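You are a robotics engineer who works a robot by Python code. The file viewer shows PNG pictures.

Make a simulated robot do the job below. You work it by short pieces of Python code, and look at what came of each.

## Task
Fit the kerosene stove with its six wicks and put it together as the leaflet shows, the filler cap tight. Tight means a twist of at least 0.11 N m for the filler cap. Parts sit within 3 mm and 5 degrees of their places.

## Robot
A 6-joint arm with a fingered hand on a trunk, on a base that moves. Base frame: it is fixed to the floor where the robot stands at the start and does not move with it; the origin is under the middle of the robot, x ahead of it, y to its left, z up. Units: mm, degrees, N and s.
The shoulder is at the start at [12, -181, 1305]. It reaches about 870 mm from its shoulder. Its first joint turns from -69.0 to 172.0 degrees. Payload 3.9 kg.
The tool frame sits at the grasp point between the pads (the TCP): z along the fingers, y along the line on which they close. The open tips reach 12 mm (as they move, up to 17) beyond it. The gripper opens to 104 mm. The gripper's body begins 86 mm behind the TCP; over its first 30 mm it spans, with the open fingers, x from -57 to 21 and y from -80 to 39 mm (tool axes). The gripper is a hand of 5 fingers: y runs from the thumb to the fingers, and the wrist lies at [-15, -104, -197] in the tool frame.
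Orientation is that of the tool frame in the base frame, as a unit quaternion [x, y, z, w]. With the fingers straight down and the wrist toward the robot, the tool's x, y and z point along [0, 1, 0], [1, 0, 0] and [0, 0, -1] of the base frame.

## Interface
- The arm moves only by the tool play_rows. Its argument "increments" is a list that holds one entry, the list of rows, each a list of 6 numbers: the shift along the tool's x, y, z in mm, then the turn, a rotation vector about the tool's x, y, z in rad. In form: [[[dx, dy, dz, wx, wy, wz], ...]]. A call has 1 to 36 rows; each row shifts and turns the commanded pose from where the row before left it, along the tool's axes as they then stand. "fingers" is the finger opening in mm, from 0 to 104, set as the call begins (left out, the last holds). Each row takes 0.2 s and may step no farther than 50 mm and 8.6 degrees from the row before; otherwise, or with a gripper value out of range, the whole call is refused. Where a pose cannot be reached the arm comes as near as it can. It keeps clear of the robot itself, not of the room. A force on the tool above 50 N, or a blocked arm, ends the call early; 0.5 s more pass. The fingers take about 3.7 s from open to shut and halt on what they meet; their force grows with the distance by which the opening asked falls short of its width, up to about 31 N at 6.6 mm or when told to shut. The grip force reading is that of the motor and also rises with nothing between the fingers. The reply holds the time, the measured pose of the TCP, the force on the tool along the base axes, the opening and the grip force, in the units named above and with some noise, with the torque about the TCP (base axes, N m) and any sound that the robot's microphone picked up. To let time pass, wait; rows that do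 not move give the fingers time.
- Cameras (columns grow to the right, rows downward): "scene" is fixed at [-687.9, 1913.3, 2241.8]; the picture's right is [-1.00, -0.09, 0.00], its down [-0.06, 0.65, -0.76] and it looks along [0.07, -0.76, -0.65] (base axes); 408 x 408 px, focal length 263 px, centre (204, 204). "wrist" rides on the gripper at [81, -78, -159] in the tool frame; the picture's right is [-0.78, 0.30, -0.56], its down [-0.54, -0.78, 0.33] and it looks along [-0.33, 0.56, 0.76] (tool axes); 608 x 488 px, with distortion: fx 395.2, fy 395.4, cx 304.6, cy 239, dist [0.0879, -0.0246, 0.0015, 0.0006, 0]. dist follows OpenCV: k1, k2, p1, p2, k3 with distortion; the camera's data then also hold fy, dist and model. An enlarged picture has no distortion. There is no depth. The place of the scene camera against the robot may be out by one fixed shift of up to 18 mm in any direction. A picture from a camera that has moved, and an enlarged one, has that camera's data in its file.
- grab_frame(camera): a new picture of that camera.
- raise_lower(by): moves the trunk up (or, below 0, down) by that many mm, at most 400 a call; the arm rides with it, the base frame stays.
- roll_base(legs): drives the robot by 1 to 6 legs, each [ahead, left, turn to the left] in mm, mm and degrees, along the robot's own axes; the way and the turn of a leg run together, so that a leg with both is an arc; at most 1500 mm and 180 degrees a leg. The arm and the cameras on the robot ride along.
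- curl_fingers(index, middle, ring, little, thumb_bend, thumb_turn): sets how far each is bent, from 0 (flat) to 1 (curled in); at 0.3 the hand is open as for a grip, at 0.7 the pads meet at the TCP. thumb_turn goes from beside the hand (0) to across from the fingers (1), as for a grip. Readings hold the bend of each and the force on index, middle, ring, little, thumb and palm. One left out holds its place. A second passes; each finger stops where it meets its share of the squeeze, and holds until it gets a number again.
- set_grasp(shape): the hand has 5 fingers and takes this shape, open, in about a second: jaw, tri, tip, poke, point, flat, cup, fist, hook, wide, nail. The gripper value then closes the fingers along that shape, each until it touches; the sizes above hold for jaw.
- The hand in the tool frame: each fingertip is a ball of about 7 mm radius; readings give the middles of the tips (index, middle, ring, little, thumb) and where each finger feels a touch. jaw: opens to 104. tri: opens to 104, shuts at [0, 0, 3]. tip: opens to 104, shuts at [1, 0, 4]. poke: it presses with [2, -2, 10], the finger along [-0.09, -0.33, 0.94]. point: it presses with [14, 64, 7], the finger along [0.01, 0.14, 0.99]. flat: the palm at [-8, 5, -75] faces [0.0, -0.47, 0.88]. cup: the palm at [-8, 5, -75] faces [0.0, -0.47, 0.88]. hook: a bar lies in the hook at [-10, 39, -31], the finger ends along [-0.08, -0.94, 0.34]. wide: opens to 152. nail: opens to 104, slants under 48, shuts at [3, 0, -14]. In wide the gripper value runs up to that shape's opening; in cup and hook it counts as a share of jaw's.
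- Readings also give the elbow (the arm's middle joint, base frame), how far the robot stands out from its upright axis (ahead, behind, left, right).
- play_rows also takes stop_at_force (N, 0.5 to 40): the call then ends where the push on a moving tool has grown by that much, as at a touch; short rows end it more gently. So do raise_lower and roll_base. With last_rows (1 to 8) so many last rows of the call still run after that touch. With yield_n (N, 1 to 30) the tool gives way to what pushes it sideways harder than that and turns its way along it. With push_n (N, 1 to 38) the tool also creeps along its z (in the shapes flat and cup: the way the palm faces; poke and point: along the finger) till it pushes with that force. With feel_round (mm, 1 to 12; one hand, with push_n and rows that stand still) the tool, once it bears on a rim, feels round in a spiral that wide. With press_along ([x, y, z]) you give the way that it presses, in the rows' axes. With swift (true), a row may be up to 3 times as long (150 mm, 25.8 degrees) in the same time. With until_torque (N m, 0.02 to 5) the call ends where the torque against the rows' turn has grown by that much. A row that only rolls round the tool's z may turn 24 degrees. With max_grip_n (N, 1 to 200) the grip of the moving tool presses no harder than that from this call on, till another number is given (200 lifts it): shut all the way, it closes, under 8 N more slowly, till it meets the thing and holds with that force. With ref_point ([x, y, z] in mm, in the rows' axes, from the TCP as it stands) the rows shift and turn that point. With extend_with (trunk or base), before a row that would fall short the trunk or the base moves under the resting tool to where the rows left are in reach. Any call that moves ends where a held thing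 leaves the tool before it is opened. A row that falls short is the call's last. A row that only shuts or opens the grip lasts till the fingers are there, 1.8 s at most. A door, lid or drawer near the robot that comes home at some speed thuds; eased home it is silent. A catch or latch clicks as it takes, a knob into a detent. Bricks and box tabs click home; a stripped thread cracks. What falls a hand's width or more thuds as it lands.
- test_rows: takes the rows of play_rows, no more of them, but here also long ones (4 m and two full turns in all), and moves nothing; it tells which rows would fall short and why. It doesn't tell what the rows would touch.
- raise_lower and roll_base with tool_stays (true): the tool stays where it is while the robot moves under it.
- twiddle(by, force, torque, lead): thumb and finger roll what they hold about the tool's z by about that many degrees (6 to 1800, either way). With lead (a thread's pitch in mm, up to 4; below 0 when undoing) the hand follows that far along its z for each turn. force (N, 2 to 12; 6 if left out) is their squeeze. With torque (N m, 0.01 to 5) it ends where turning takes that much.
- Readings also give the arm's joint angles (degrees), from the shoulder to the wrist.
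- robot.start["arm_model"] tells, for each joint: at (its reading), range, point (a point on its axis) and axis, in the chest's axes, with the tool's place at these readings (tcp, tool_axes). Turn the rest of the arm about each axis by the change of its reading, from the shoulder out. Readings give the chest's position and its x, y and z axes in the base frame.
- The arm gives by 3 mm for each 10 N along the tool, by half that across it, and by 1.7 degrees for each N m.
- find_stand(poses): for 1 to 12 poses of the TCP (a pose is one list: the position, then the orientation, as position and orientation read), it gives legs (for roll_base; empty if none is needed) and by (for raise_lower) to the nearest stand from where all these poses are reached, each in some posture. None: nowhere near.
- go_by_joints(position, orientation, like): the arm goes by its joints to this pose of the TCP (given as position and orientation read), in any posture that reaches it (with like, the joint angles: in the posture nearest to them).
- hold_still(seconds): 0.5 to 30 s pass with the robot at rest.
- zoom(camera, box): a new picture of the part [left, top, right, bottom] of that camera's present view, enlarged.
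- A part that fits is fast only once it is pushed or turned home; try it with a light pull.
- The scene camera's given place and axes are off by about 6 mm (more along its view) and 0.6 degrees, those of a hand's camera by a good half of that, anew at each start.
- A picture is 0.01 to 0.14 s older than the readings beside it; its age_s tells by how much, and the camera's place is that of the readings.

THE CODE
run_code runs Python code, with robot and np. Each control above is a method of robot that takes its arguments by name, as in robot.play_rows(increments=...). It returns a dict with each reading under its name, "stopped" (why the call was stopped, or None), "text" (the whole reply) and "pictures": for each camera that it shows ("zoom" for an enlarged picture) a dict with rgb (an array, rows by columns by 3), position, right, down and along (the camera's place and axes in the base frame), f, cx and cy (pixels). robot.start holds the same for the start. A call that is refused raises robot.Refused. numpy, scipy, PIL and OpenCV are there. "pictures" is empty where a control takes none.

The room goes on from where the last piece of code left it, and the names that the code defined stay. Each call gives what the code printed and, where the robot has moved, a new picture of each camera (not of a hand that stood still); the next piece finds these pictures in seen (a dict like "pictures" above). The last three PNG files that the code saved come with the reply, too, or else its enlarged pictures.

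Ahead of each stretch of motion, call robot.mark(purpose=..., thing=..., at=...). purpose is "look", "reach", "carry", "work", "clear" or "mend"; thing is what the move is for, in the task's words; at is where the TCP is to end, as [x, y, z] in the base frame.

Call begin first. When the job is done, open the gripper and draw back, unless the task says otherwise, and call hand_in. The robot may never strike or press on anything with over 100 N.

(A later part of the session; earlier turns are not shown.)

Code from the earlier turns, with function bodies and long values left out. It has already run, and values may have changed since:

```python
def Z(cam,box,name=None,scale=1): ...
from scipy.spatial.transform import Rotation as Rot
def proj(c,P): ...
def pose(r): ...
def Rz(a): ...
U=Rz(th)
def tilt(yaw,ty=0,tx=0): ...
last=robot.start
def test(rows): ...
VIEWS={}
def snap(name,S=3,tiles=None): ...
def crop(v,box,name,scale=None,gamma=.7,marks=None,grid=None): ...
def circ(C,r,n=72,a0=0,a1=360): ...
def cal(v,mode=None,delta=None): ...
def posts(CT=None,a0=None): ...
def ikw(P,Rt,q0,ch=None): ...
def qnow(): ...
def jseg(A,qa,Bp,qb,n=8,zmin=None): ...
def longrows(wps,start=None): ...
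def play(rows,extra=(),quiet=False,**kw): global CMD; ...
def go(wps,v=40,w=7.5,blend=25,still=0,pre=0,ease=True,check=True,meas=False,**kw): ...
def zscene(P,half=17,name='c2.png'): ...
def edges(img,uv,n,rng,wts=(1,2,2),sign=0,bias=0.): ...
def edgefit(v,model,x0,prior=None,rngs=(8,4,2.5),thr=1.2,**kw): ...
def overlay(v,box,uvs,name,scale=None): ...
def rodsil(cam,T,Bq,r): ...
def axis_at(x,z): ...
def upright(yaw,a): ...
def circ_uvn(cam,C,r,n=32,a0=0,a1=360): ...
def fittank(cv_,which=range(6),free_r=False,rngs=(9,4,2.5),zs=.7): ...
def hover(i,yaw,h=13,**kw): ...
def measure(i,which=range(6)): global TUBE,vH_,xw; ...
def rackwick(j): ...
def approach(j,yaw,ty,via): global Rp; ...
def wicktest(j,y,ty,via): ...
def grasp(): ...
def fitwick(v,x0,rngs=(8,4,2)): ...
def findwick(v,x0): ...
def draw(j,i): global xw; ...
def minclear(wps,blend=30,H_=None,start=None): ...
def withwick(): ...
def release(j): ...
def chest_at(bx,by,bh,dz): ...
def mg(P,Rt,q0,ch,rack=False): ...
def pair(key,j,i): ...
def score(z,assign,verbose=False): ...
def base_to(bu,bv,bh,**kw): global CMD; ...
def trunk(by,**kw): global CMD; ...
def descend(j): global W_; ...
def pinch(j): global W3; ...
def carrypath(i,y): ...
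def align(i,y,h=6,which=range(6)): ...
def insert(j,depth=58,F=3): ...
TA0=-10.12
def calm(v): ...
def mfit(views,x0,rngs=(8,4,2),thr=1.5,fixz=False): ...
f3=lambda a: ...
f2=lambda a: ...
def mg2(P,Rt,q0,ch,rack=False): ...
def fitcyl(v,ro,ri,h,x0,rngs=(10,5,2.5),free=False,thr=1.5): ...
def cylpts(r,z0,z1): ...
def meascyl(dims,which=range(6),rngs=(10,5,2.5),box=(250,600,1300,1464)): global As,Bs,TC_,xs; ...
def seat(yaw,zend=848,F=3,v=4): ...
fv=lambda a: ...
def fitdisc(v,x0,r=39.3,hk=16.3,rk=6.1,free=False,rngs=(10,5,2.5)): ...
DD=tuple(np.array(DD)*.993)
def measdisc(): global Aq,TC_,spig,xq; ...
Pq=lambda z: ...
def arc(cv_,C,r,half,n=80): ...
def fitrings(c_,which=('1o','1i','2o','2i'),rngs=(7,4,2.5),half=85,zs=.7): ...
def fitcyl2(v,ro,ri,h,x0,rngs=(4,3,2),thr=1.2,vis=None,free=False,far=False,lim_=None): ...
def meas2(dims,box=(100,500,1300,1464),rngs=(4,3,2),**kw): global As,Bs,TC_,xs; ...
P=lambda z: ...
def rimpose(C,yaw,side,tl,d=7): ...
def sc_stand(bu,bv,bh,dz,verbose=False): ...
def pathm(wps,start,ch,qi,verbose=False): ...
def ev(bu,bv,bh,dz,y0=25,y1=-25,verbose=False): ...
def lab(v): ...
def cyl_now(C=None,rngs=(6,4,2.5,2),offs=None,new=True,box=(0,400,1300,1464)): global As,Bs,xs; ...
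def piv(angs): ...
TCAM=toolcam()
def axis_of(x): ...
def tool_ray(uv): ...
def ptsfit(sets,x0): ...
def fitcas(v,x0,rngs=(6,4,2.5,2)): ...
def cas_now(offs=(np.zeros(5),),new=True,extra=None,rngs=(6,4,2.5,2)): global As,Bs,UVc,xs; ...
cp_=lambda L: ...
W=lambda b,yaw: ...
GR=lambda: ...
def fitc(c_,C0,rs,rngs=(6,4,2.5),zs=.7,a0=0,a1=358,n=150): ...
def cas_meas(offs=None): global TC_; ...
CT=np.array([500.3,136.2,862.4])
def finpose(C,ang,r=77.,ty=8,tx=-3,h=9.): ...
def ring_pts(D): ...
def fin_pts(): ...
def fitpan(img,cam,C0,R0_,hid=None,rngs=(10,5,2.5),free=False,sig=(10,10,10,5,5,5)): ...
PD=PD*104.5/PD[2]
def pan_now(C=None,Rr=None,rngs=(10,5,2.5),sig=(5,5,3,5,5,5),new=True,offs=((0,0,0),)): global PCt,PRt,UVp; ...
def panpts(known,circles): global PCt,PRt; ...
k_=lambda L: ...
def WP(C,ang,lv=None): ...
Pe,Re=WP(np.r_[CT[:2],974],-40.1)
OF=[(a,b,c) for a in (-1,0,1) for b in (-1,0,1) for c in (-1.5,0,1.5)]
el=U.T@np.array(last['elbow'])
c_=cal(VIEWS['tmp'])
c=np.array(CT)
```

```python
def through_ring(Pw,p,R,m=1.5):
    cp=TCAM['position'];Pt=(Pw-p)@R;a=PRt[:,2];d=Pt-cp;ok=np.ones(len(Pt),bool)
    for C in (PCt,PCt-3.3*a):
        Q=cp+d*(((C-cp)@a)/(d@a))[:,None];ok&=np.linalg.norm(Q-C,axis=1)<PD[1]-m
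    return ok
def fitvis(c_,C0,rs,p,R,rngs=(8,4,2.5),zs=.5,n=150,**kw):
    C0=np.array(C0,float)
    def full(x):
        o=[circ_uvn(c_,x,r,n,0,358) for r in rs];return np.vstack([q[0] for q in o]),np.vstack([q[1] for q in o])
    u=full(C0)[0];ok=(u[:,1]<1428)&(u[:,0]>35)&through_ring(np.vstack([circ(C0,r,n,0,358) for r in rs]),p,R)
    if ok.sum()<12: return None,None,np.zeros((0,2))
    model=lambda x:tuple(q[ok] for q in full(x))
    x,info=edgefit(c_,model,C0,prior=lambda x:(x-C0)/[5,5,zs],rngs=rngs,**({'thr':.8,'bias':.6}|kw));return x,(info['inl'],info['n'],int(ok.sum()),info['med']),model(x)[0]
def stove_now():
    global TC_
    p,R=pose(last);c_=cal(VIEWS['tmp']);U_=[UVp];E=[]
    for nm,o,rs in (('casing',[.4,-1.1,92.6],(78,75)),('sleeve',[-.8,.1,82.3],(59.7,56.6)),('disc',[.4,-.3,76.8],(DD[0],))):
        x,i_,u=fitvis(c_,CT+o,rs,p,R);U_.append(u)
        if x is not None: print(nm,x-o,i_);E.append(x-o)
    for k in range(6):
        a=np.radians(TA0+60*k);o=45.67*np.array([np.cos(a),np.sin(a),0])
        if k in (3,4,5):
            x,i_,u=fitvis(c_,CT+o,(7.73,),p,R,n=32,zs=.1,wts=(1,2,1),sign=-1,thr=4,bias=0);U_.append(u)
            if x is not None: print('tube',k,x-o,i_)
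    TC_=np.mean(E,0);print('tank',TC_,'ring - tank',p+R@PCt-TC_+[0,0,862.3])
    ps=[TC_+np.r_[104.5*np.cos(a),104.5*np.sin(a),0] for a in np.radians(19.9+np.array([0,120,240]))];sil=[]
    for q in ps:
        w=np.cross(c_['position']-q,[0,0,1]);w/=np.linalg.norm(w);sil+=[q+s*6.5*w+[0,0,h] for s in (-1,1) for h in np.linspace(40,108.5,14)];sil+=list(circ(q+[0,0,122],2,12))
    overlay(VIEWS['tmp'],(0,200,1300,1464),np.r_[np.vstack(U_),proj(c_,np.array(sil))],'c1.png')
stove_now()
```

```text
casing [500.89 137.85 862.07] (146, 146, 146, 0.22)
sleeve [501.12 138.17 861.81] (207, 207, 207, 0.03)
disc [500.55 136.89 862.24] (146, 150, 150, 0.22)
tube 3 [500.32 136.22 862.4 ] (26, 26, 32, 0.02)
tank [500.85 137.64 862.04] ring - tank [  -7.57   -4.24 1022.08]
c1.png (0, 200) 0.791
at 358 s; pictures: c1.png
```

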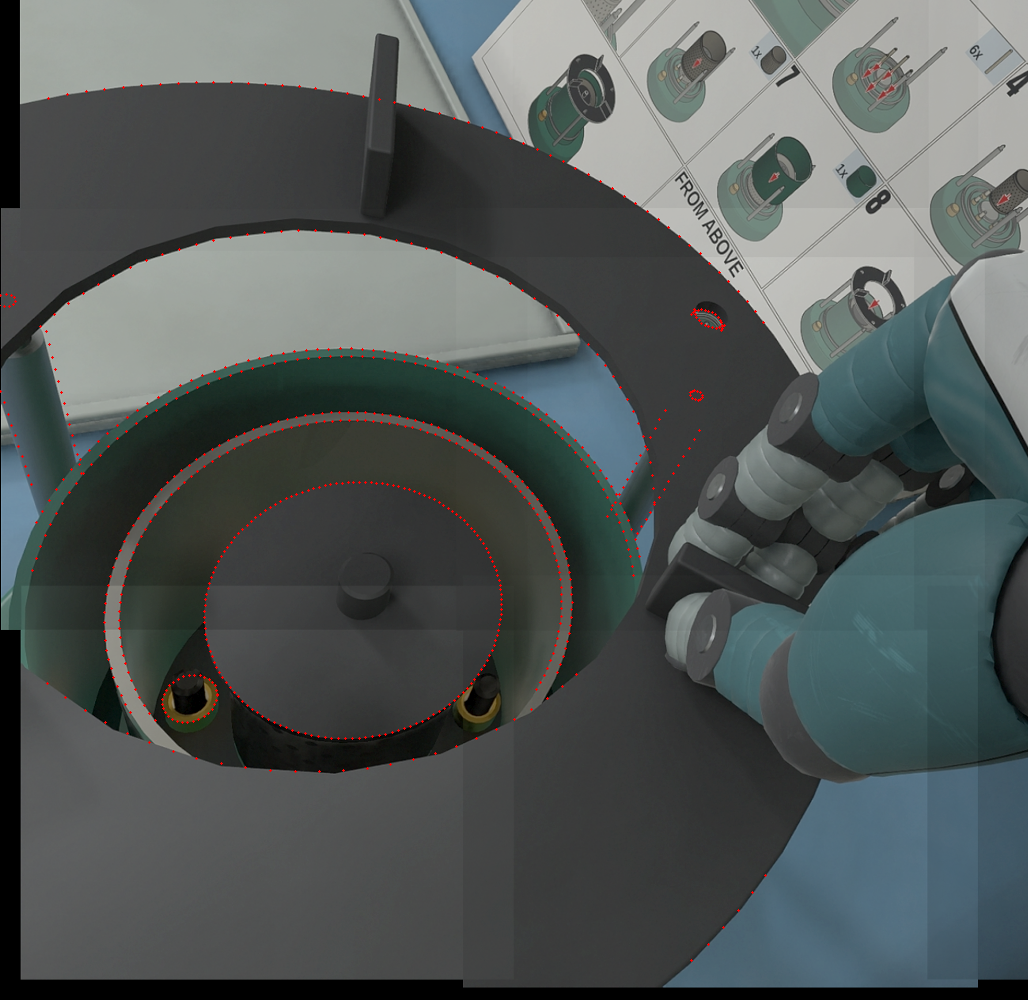

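```python
def tank_now(ks=(0,3),posts_=(0,1),x0=None,rngs=(7,4,2.5)):
    global TC_,TAn
    p,R=pose(last);c_=cal(VIEWS['tmp']);cp=c_['position']
    def pts(x):
        P=[];N=[];Tn=[];K=[]
        for k in ks:
            a=np.radians(x[3]+60*k);t=np.linspace(0,2*np.pi,36,endpoint=False);nn=np.c_[np.cos(t),np.sin(t),0*t]
            P+=list(x[:3]+45.67*np.array([np.cos(a),np.sin(a),0])+7.73*nn);Tn+=list(np.cross([0,0,1],nn));K+=[0]*36
        for k in posts_:
            a=np.radians(x[3]+30+120*k);q=x[:3]+104.5*np.array([np.cos(a),np.sin(a),0]);w=np.cross(cp-q,[0,0,1]);w/=np.linalg.norm(w)
            for s in (-1,1):
                for h in np.linspace(10,107,60):P.append(q+s*x[4]*w+[0,0,h]);Tn.append([0,0,1.]);K.append(1)
        return np.array(P),np.array(Tn),np.array(K)
    x0=np.r_[CT,TA0,6.5] if x0 is None else np.array(x0,float);P,Tn,K=pts(x0);u=proj(c_,P);ok=through_ring(P,p,R,2)&(u[:,0]>(np.where((u[:,1]>470)&(u[:,1]<990),10,36)))
    rad=lambda zz:np.linalg.norm((cp+(P-cp)*((zz-cp[2])/(P[:,2]-cp[2]))[:,None]-x0[:3])[:,:2],axis=1)
    ok&=np.where(K==1,(P[:,2]>956)|(rad(955)>80.5),(rad(939)>40.5)&(rad(945)<55.5))
    def model(x):
        P,Tn,_=pts(x);uv=proj(c_,P[ok]);tn=proj(c_,P[ok]+.1*Tn[ok])-uv;tn/=np.linalg.norm(tn,axis=1)[:,None];return uv,np.c_[tn[:,1],-tn[:,0]]
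    x,info=edgefit(c_,model,x0,prior=lambda x:(x-x0)/[3,3,.4,.3,.1],rngs=rngs,thr=1.5,bias=.4)
    TC_=x[:3];TAn=x[3];e=Rot.from_matrix(R@PRt).as_euler('ZYX',degrees=True)
    print('tank',x,info,[(int((ok&(K==j)).sum())) for j in (0,1)])
    for k in range(3):
        a=np.radians(TAn+30+120*k);print('  hole',k,'minus pin tip',p+R@(PCt+PRt@(Rz(60+120*k)@[104.5,0,-3.3]))-(TC_+[104.5*np.cos(a),104.5*np.sin(a),122]))
    overlay(VIEWS['tmp'],(0,400,1100,1250),np.r_[UVp,model(x)[0]],'c1.png')
tank_now()
```

```text
tank [500.36 136.43 861.9  -10.15   6.44] {'n': 124, 'inl': 121, 'med': 0.02, 'sd': array([0.02, 0.04, 0.11, 0.02, 0.01])} [60, 75]
  hole 0 minus pin tip [-9.    1.88 34.14]
  hole 1 minus pin tip [-10.38  -7.15  34.89]
  hole 2 minus pin tip [-1.88 -3.83 34.82]
c1.png (0, 400) 1.091
at 358 s; pictures: c1.png
```

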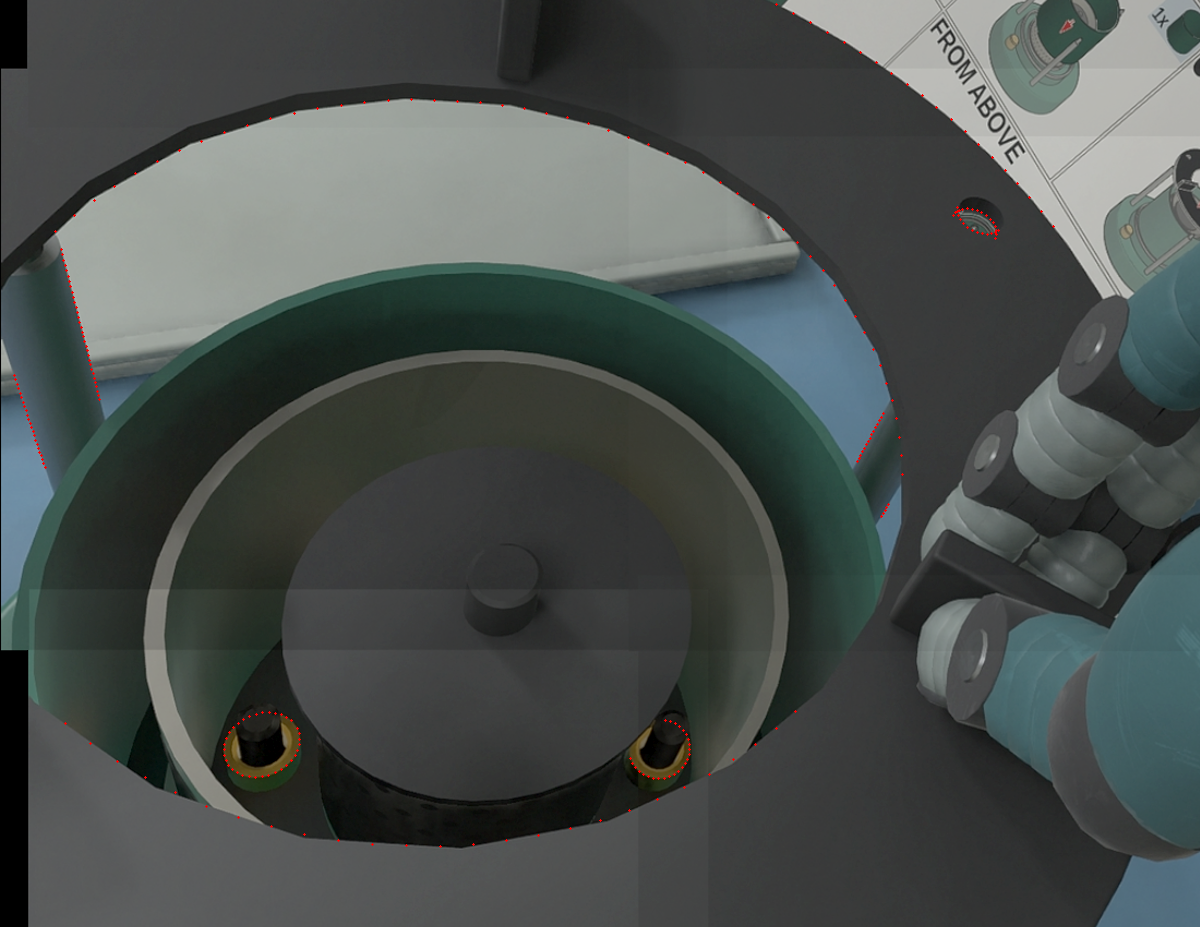

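```python
CT=np.array([500.36,136.43,862.1])
ang=TAn-30
go([WP(np.r_[CT[:2],1003],ang),WP(np.r_[CT[:2],993],ang)],v=5,w=1,blend=4)
pan_now(offs=OF,rngs=(8,4,2.5));stove_now();tank_now()
```

```text
t 359.9 p [ 563.5   83.4 1007.7] ypr [54.61 -8.96 15.68] F [0.7, 0.2, -3.7] T [-0.13, -0.19, -0.03] gap 0.0 grip 31.2 ff [20.4, 6.5, 8.4, 0.0, 29.6, 0.0] stop None
    {'touch': [[5.7, 4.2, 3.7], [-10.1, 2.5, 3.2], [-28.9, 1.7, 4.5], None, [-1.0, -2.8, 2.4]], "joints allow a turn about the tool's z of": [120.0, -40.0]}
    meas-cmd [ 1.27 -0.12  0.41] [-0.28  0.16  0.25]
359.9 in tool [73.95  4.01 36.48] world [501.08 135.5  993.37] [-39.58   0.05  -0.25] 132 153 163 0.29
TCP in ring [81.29 -0.44 14.4 ] tool att [94.2  -9.2  15.61] tips in ring [[74.0, 7.3, 13.0], [89.7, 8.2, 8.3], [106.7, 7.3, 7.6], [126.3, 5.8, 16.4], [80.9, -6.6, 10.6]]
c1.png (0, 0) 0.683
casing [501.49 136.78 863.01] (125, 127, 129, 0.24)
sleeve [501.78 137.13 862.77] (222, 224, 224, 0.2)
disc [501.26 135.94 862.92] (147, 150, 150, 0.23)
tube 3 [500.71 135.44 862.11] (26, 26, 32, 0.02)
tank [501.51 136.62 862.9 ] ring - tank [ -0.43  -1.12 992.77]
c1.png (0, 200) 0.791
tank [500.8  135.3  862.8   -9.95   6.41] {'n': 61, 'inl': 59, 'med': 0.04, 'sd': array([0.02, 0.05, 0.14, 0.02, 0.04])} [63, 10]
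  hole 0 minus pin tip [0.04 0.82 4.83]
  hole 1 minus pin tip [-0.16 -0.34  5.35]
  hole 2 minus pin tip [0.94 0.07 5.62]
c1.png (0, 400) 1.091
at 360 s; pictures: scene, wrist, c1.png
```

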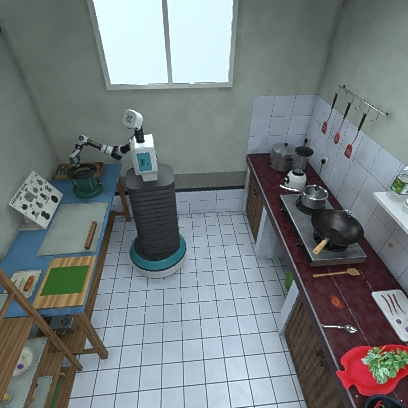

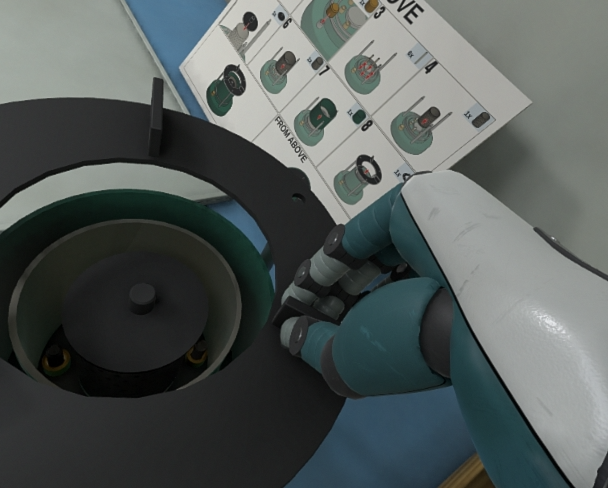

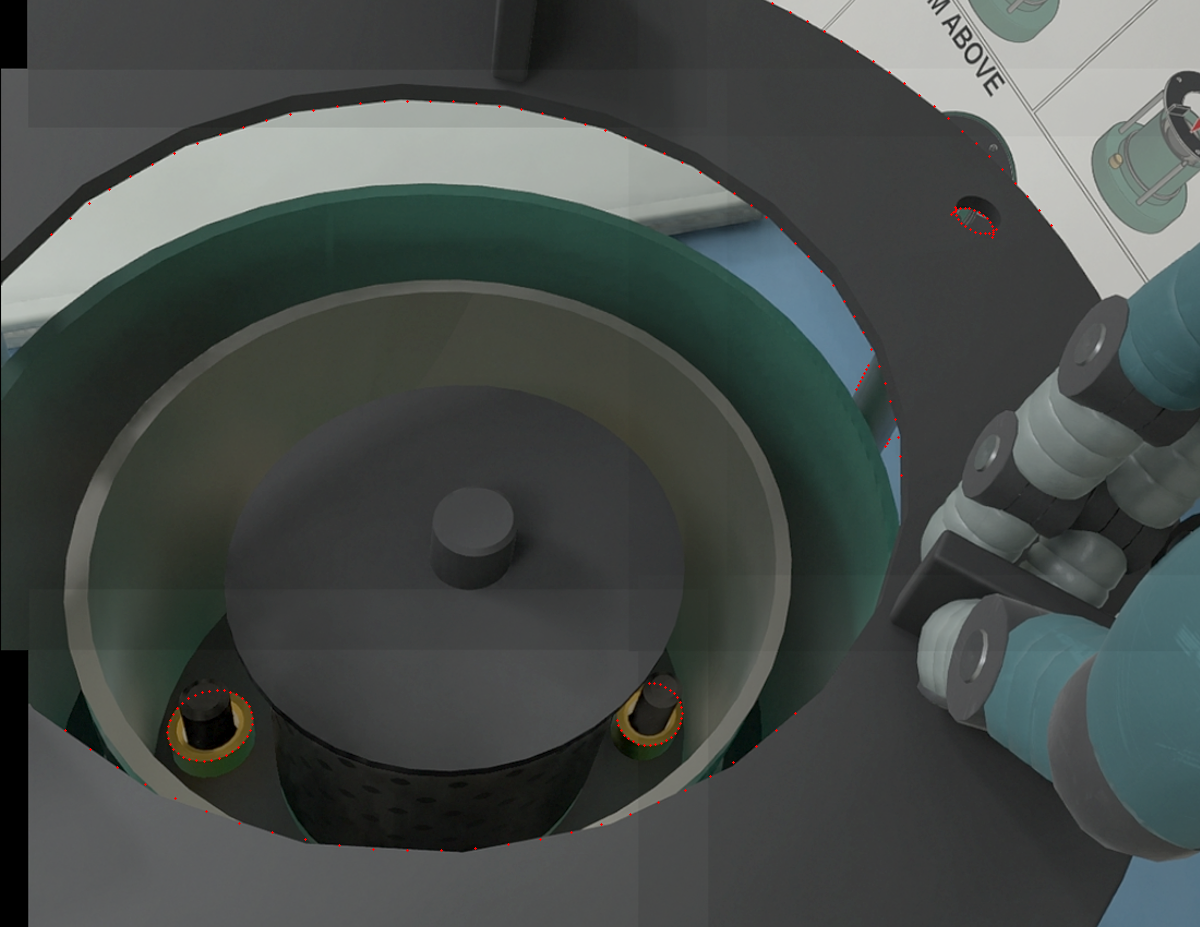

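```python
CT=np.array([500.7,135.7,862.5]);ang=-40.1
go([WP(np.r_[CT[:2],989],ang),WP(np.r_[CT[:2],972.5],ang)],v=2.5,w=1,blend=2,stop_at_force=3.5)
pan_now(offs=OF,rngs=(8,4,2.5));stove_now();tank_now()
crop(VIEWS['tmp'],(800,500,1000,700),'c2.png',4,gamma=.6)
```

```text
t 362.3 p [562.1  83.5 988.1] ypr [54.09 -9.28 15.6 ] F [-0.3, -0.8, -1.7] T [-0.14, -0.17, -0.02] gap 0.0 grip 31.6 ff [20.6, 6.6, 7.3, 0.0, 30.5, 0.0] stop None
    {'touch': [[6.3, 3.6, 4.1], [-10.2, 1.4, 2.7], [-29.4, 2.4, 4.7], None, [-0.8, -3.5, 2.8]], "joints allow a turn about the tool's z of": [120.0, -30.0]}
    meas-cmd [-0.49  0.5   1.2 ] [ 0.06 -0.05 -0.01]
362.3 in tool [74.3   3.96 35.73] world [500.01 136.15 974.49] [-39.78   0.36  -0.04] 136 154 163 0.32
TCP in ring [81.32 -0.74 14.11] tool att [93.93 -9.3  15.24] tips in ring [[74.1, 7.0, 12.7], [89.8, 7.8, 8.1], [106.8, 6.9, 7.5], [126.4, 5.2, 16.4], [80.9, -6.9, 10.3]]
c1.png (0, 0) 0.683
casing [500.59 137.52 862.11] (98, 98, 98, 0.22)
sleeve [500.88 138.07 861.75] (258, 258, 258, 0.03)
disc [500.32 136.88 861.74] (150, 150, 150, 0.24)
tube 3 [499.96 135.7  862.49] (26, 26, 32, 0.23)
tank [500.6  137.49 861.87] ring - tank [ -0.59  -1.34 974.93]
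c1.png (0, 200) 0.791
tank [499.95 136.04 861.97  -9.96   6.5 ] {'n': 53, 'inl': 51, 'med': 0.02, 'sd': array([0.02, 0.06, 0.13, 0.03, 0.1 ])} [64, 0]
  hole 0 minus pin tip [ -0.07   0.44 -13.16]
  hole 1 minus pin tip [ -0.17  -0.14 -12.13]
  hole 2 minus pin tip [  0.37   0.06 -13.05]
c1.png (0, 400) 1.091
c2.png origin (800, 500) scale 4
at 362 s; pictures: scene, wrist, c1.png, c2.png
```

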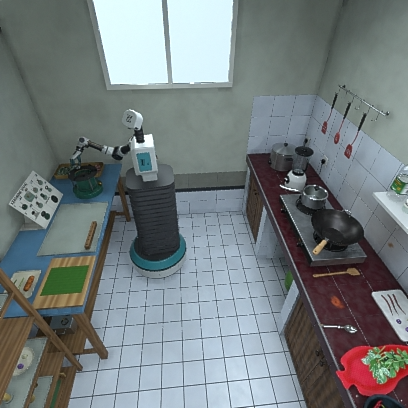

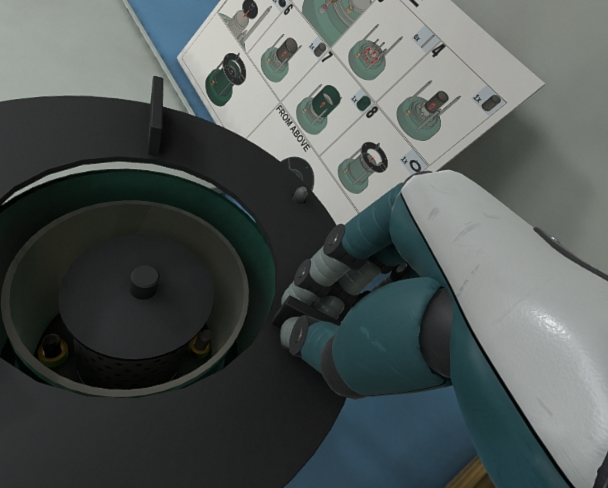

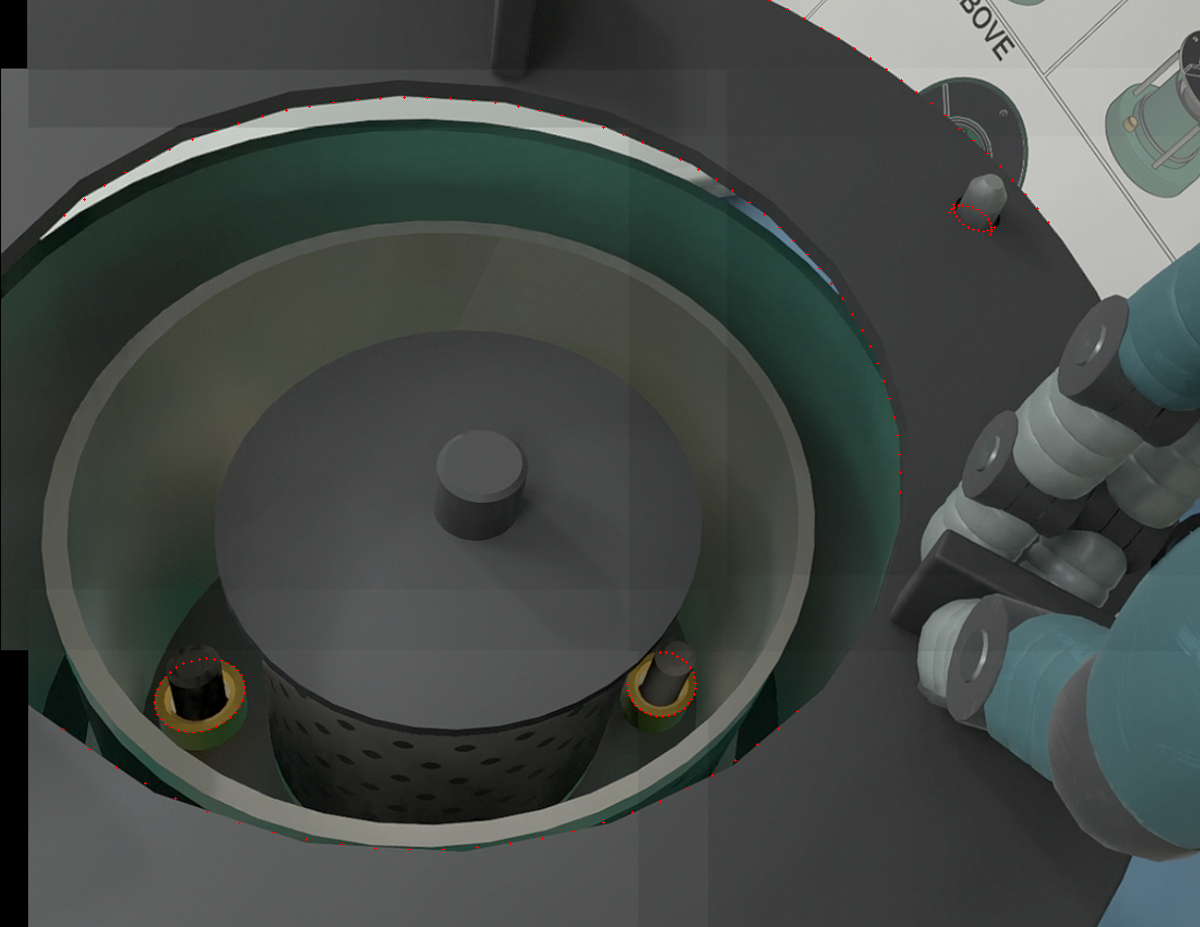

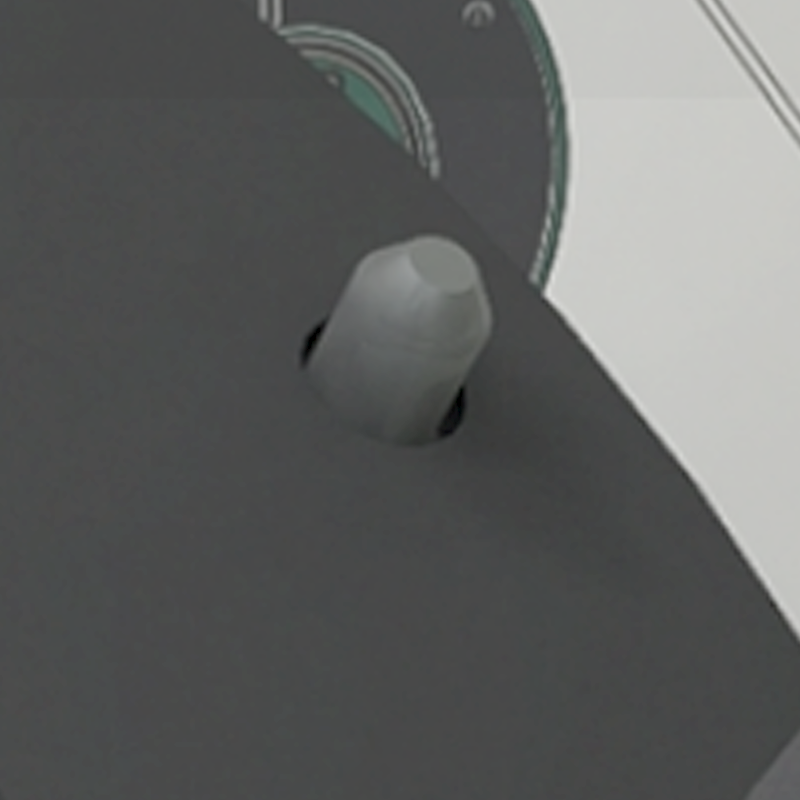

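```python
robot.mark(purpose='clear',thing='pan ring',at=[440,60,1110])
play([[0.]*6]*2,fingers=20)
pan_now(offs=OF,rngs=(8,4,2.5));tank_now()
print(last['stands out'],last['elbow'])
for P_,R_ in (([440,60,1110],tilt(45,8,-6)),([400,60,1110],tilt(40,5,-5)),([380,90,1100],tilt(30,0,0)),([420,60,1130],tilt(40,0,0))):
    P_=np.array(P_,float);print(P_,proj(TCAM,(np.array(posts())-P_)@R_).round().tolist(),test(longrows([(P_,R_)]))[:60],ikw(P_,R_,qnow())[0].round())
```

```text
t 363.7 p [561.8  83.8 988.3] ypr [54.09 -9.28 15.6 ] F [0.5, 0.6, 3.4] T [-0.02, 0.02, 0.01] gap 22.9 grip 0.0 ff [0.0, 0.1, 0.0, 0.1, 3.0, 0.0] stop None
    {'mean force': [0.47, 0.35, 1.52], 'touch': [None, None, None, None, [-4.7, -19.9, 11.0]], "joints allow a turn about the tool's z of": [120.0, -30.0]}
    meas-cmd [-0.65  0.65  1.04] [ 0.04 -0.04 -0.01]
363.7 in tool [73.81  3.79 36.07] world [499.96 136.16 974.22] [-38.4    0.01  -0.01] 136 154 164 0.35
TCP in ring [80.98 -2.63 14.1 ] tool att [92.49 -9.29 15.59] tips in ring [[73.9, 14.4, 14.4], [89.1, 15.7, 9.8], [107.2, 18.2, 9.3], [125.9, 18.8, 18.9], [81.0, -20.4, 9.4]]
c1.png (0, 0) 0.683
tank [500.08 136.02 861.98  -9.95   6.5 ] {'n': 51, 'inl': 49, 'med': 0.02, 'sd': array([0.02, 0.06, 0.13, 0.03, 0.1 ])} [62, 0]
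  hole 0 minus pin tip [ -1.13   2.79 -13.08]
  hole 1 minus pin tip [ -1.91  -2.05 -13.04]
  hole 2 minus pin tip [  2.68  -0.31 -13.06]
c1.png (0, 400) 1.091
[640.0, 308.0, 287.0, 517.0] [231.7, -47.1, 1072.6]
[ 440.   60. 1110.] [[956.0, 644.0], [399.0, 644.0], [855.0, 1165.0]] every row is in reach
fingertips at the last pose, as now be [ 19.  71. 123.  85. -71.  10.]
[ 400.   60. 1110.] [[986.0, 579.0], [488.0, 595.0], [942.0, 1064.0]] would fall short: row 1 (row 1: the arm can't take that pose [  2. 100. 133.  85. -45.  27.]
[ 380.   90. 1100.] [[1010.0, 490.0], [535.0, 579.0], [1022.0, 1006.0]] every row is in reach
fingertips at the last pose, as now be [  22.   48.  142.   56. -105.   31.]
[ 420.   60. 1130.] [[925.0, 555.0], [398.0, 558.0], [827.0, 1053.0]] every row is in reach
fingertips at the last pose, as now be [ 27.  61. 130.  72. -93.  18.]
at 364 s; pictures: scene, wrist, c1.png
```

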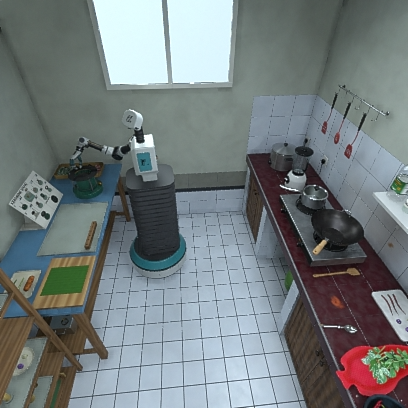

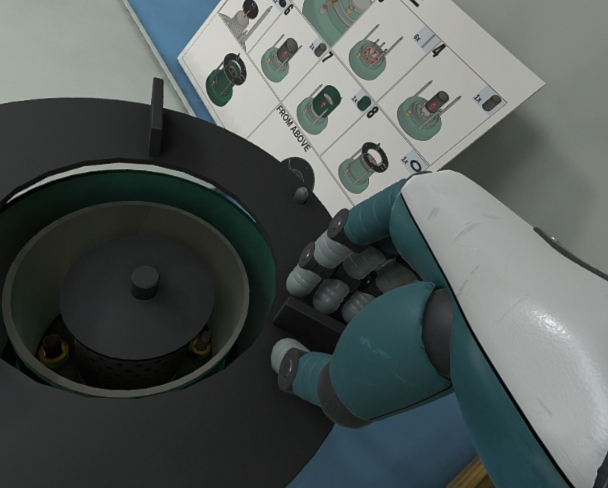

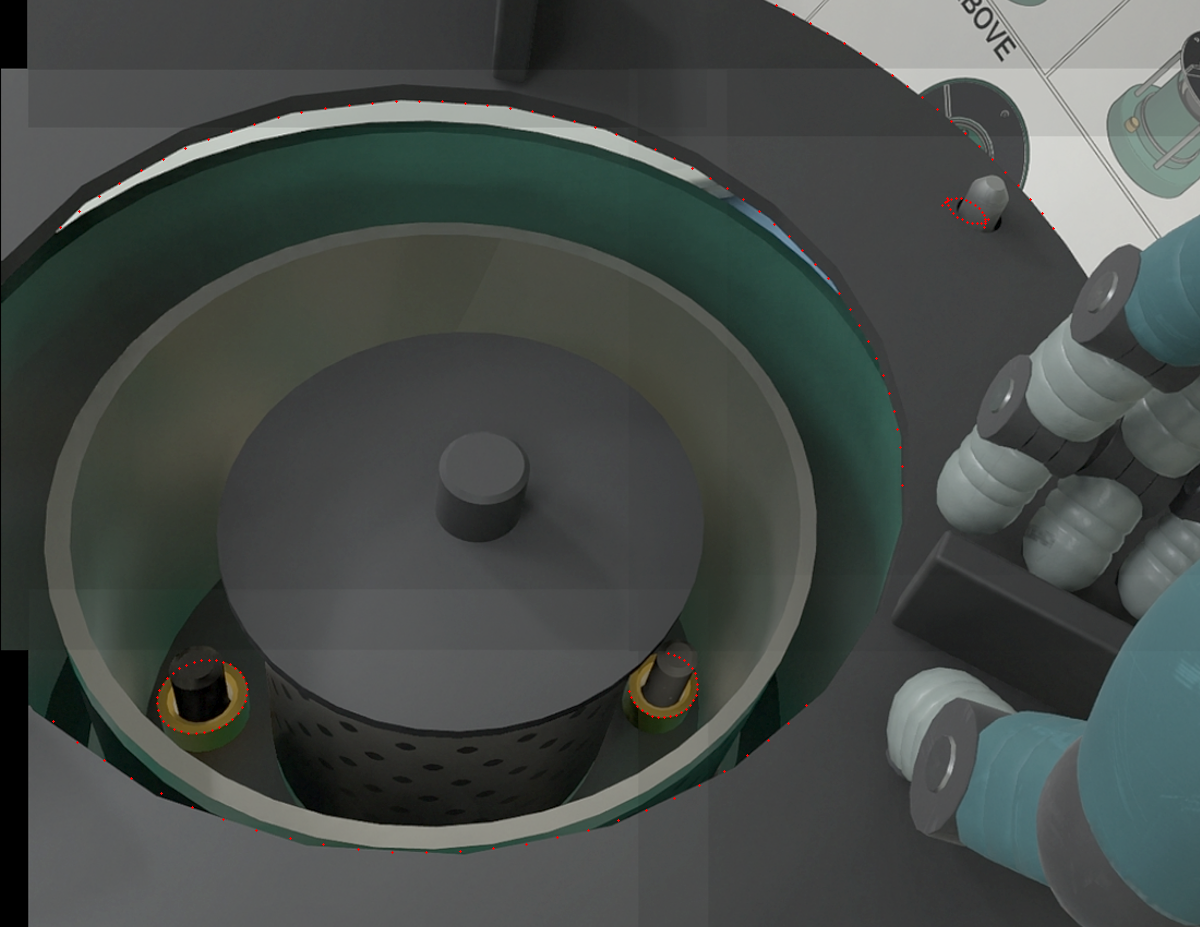

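```python
p,R=pose(last);CMD=[p,R]
robot.mark(purpose='clear',thing='pan ring',at=[440,70,1135])
go([(p+[0,0,45],R)],v=18)
go([(np.array([520,80,1090.]),tilt(48,9,-5)),(np.array([440,70,1135.]),tilt(40,0,0))],v=30,w=5,blend=30,fingers=100)
v=snap('END');c_=cal(v)
crop(v,(250,400,1150,1300),'c1.png',1.25,gamma=.6)
zscene(np.array([500,137,900.]),30)
Z('scene',[0,130,200,330],'c3.png',2.5);
```

```text
t 365.2 p [ 563.2   83.4 1033.2] ypr [54.03 -9.36 15.76] F [-0.3, -0.5, 0.6] T [-0.01, 0.03, 0.02] gap 19.1 grip 0.1 ff [0.1, 0.0, 0.1, 0.1, 0.0, 0.0] stop None
    {"joints allow a turn about the tool's z of": [100.0, -40.0]}
    meas-cmd [ 1.4 -0.4 -0.1] [ 0.16  0.09 -0.03]
t 367.3 p [ 441.3   71.1 1133.7] ypr [40.05 -0.1   0.05] F [0.1, -0.2, -0.1] T [0.0, -0.02, 0.03] gap 96.2 grip 0.0 ff [0.1, 0.0, 0.0, 0.0, 0.1, 0.0] stop None
    {"joints allow a turn about the tool's z of": [10.0, -40.0]}
    meas-cmd [ 1.3  1.1 -1.3] [ 0.1  -0.05  0.05]
c1.png origin (250, 400) scale 1.25
at 367 s; pictures: scene, wrist, c1.png, c2.png, c3.png
```

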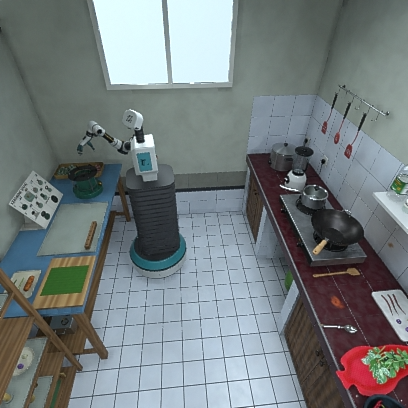

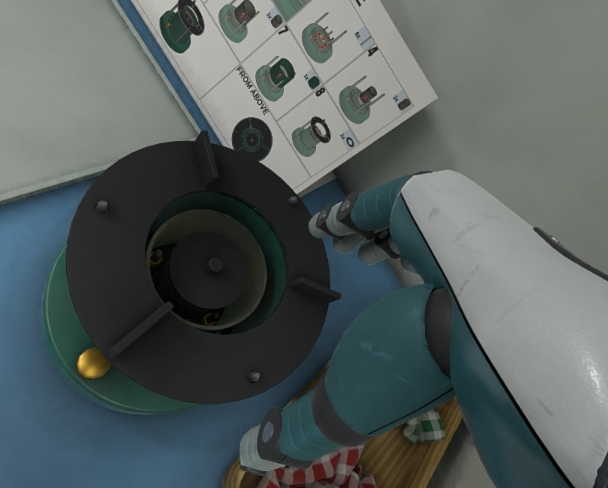

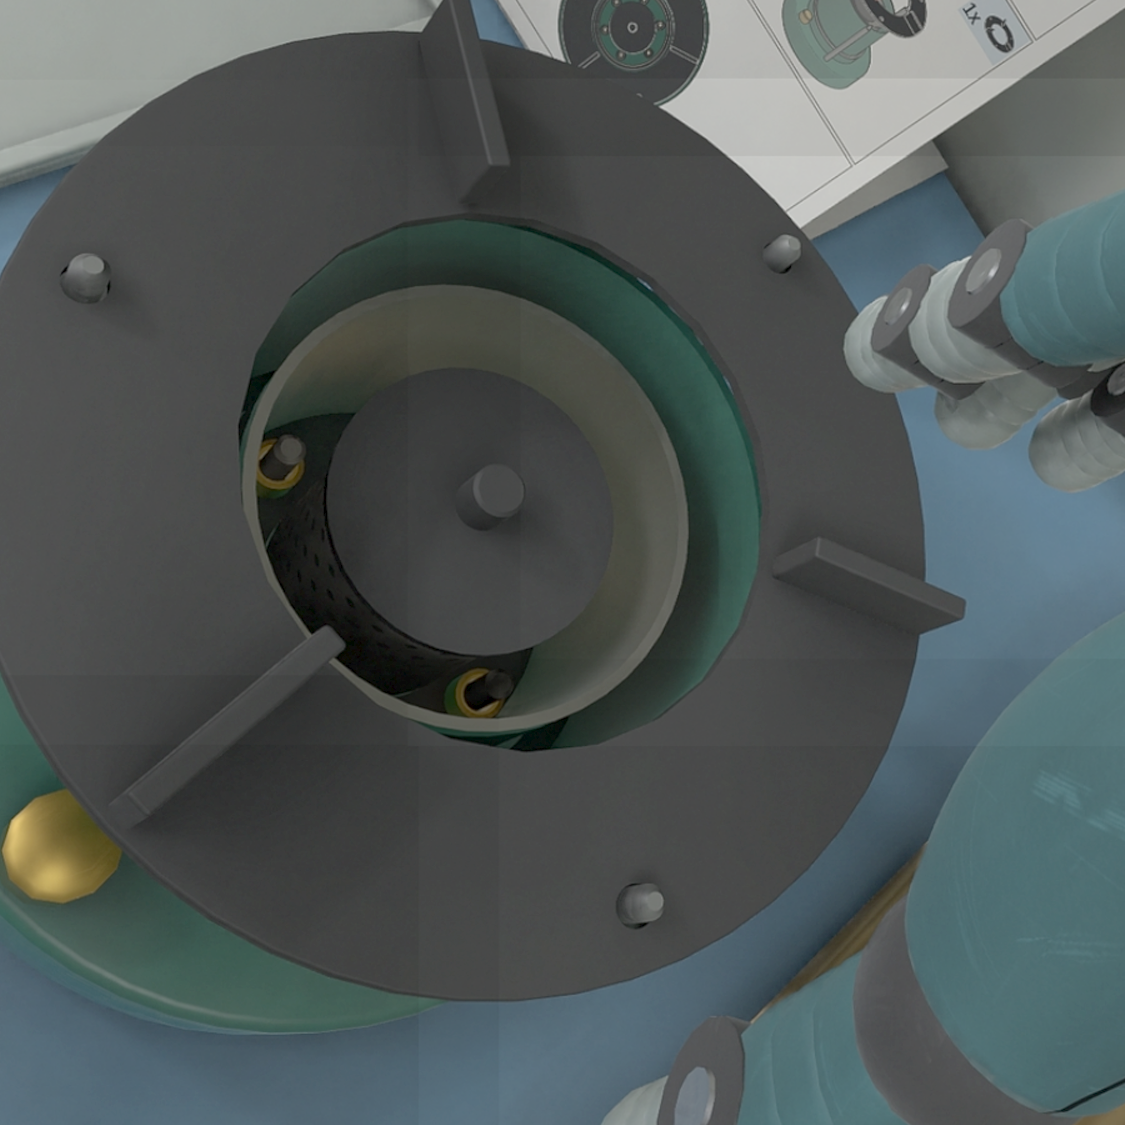

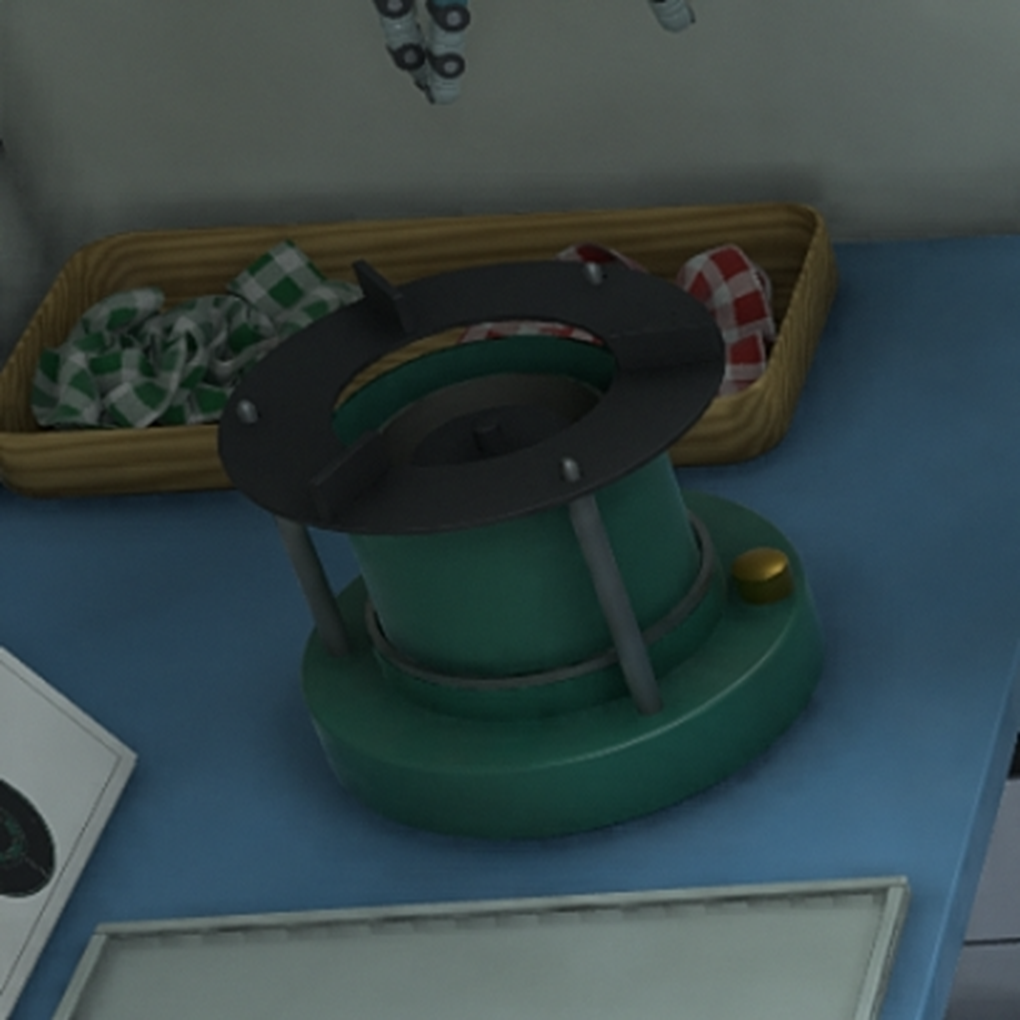

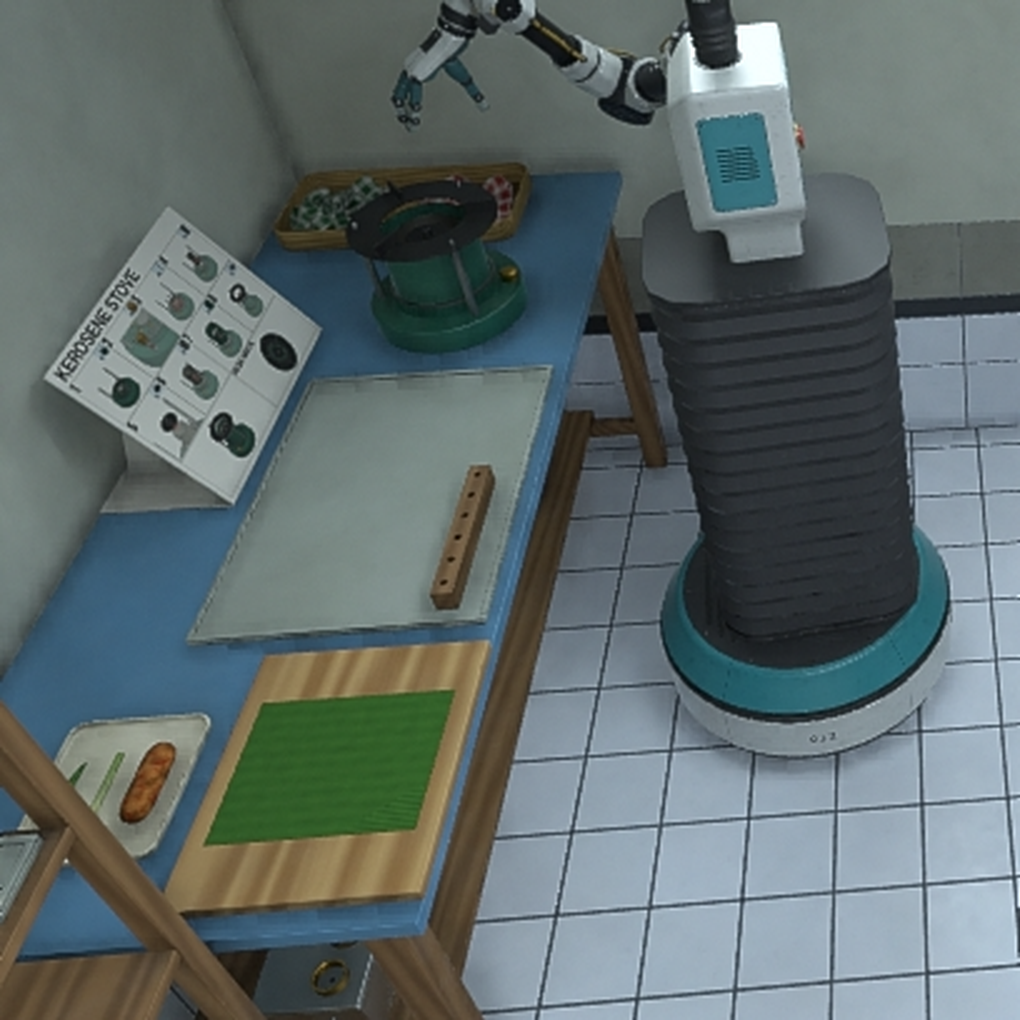

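Request:
hand_in()

```text
Handed in.
```

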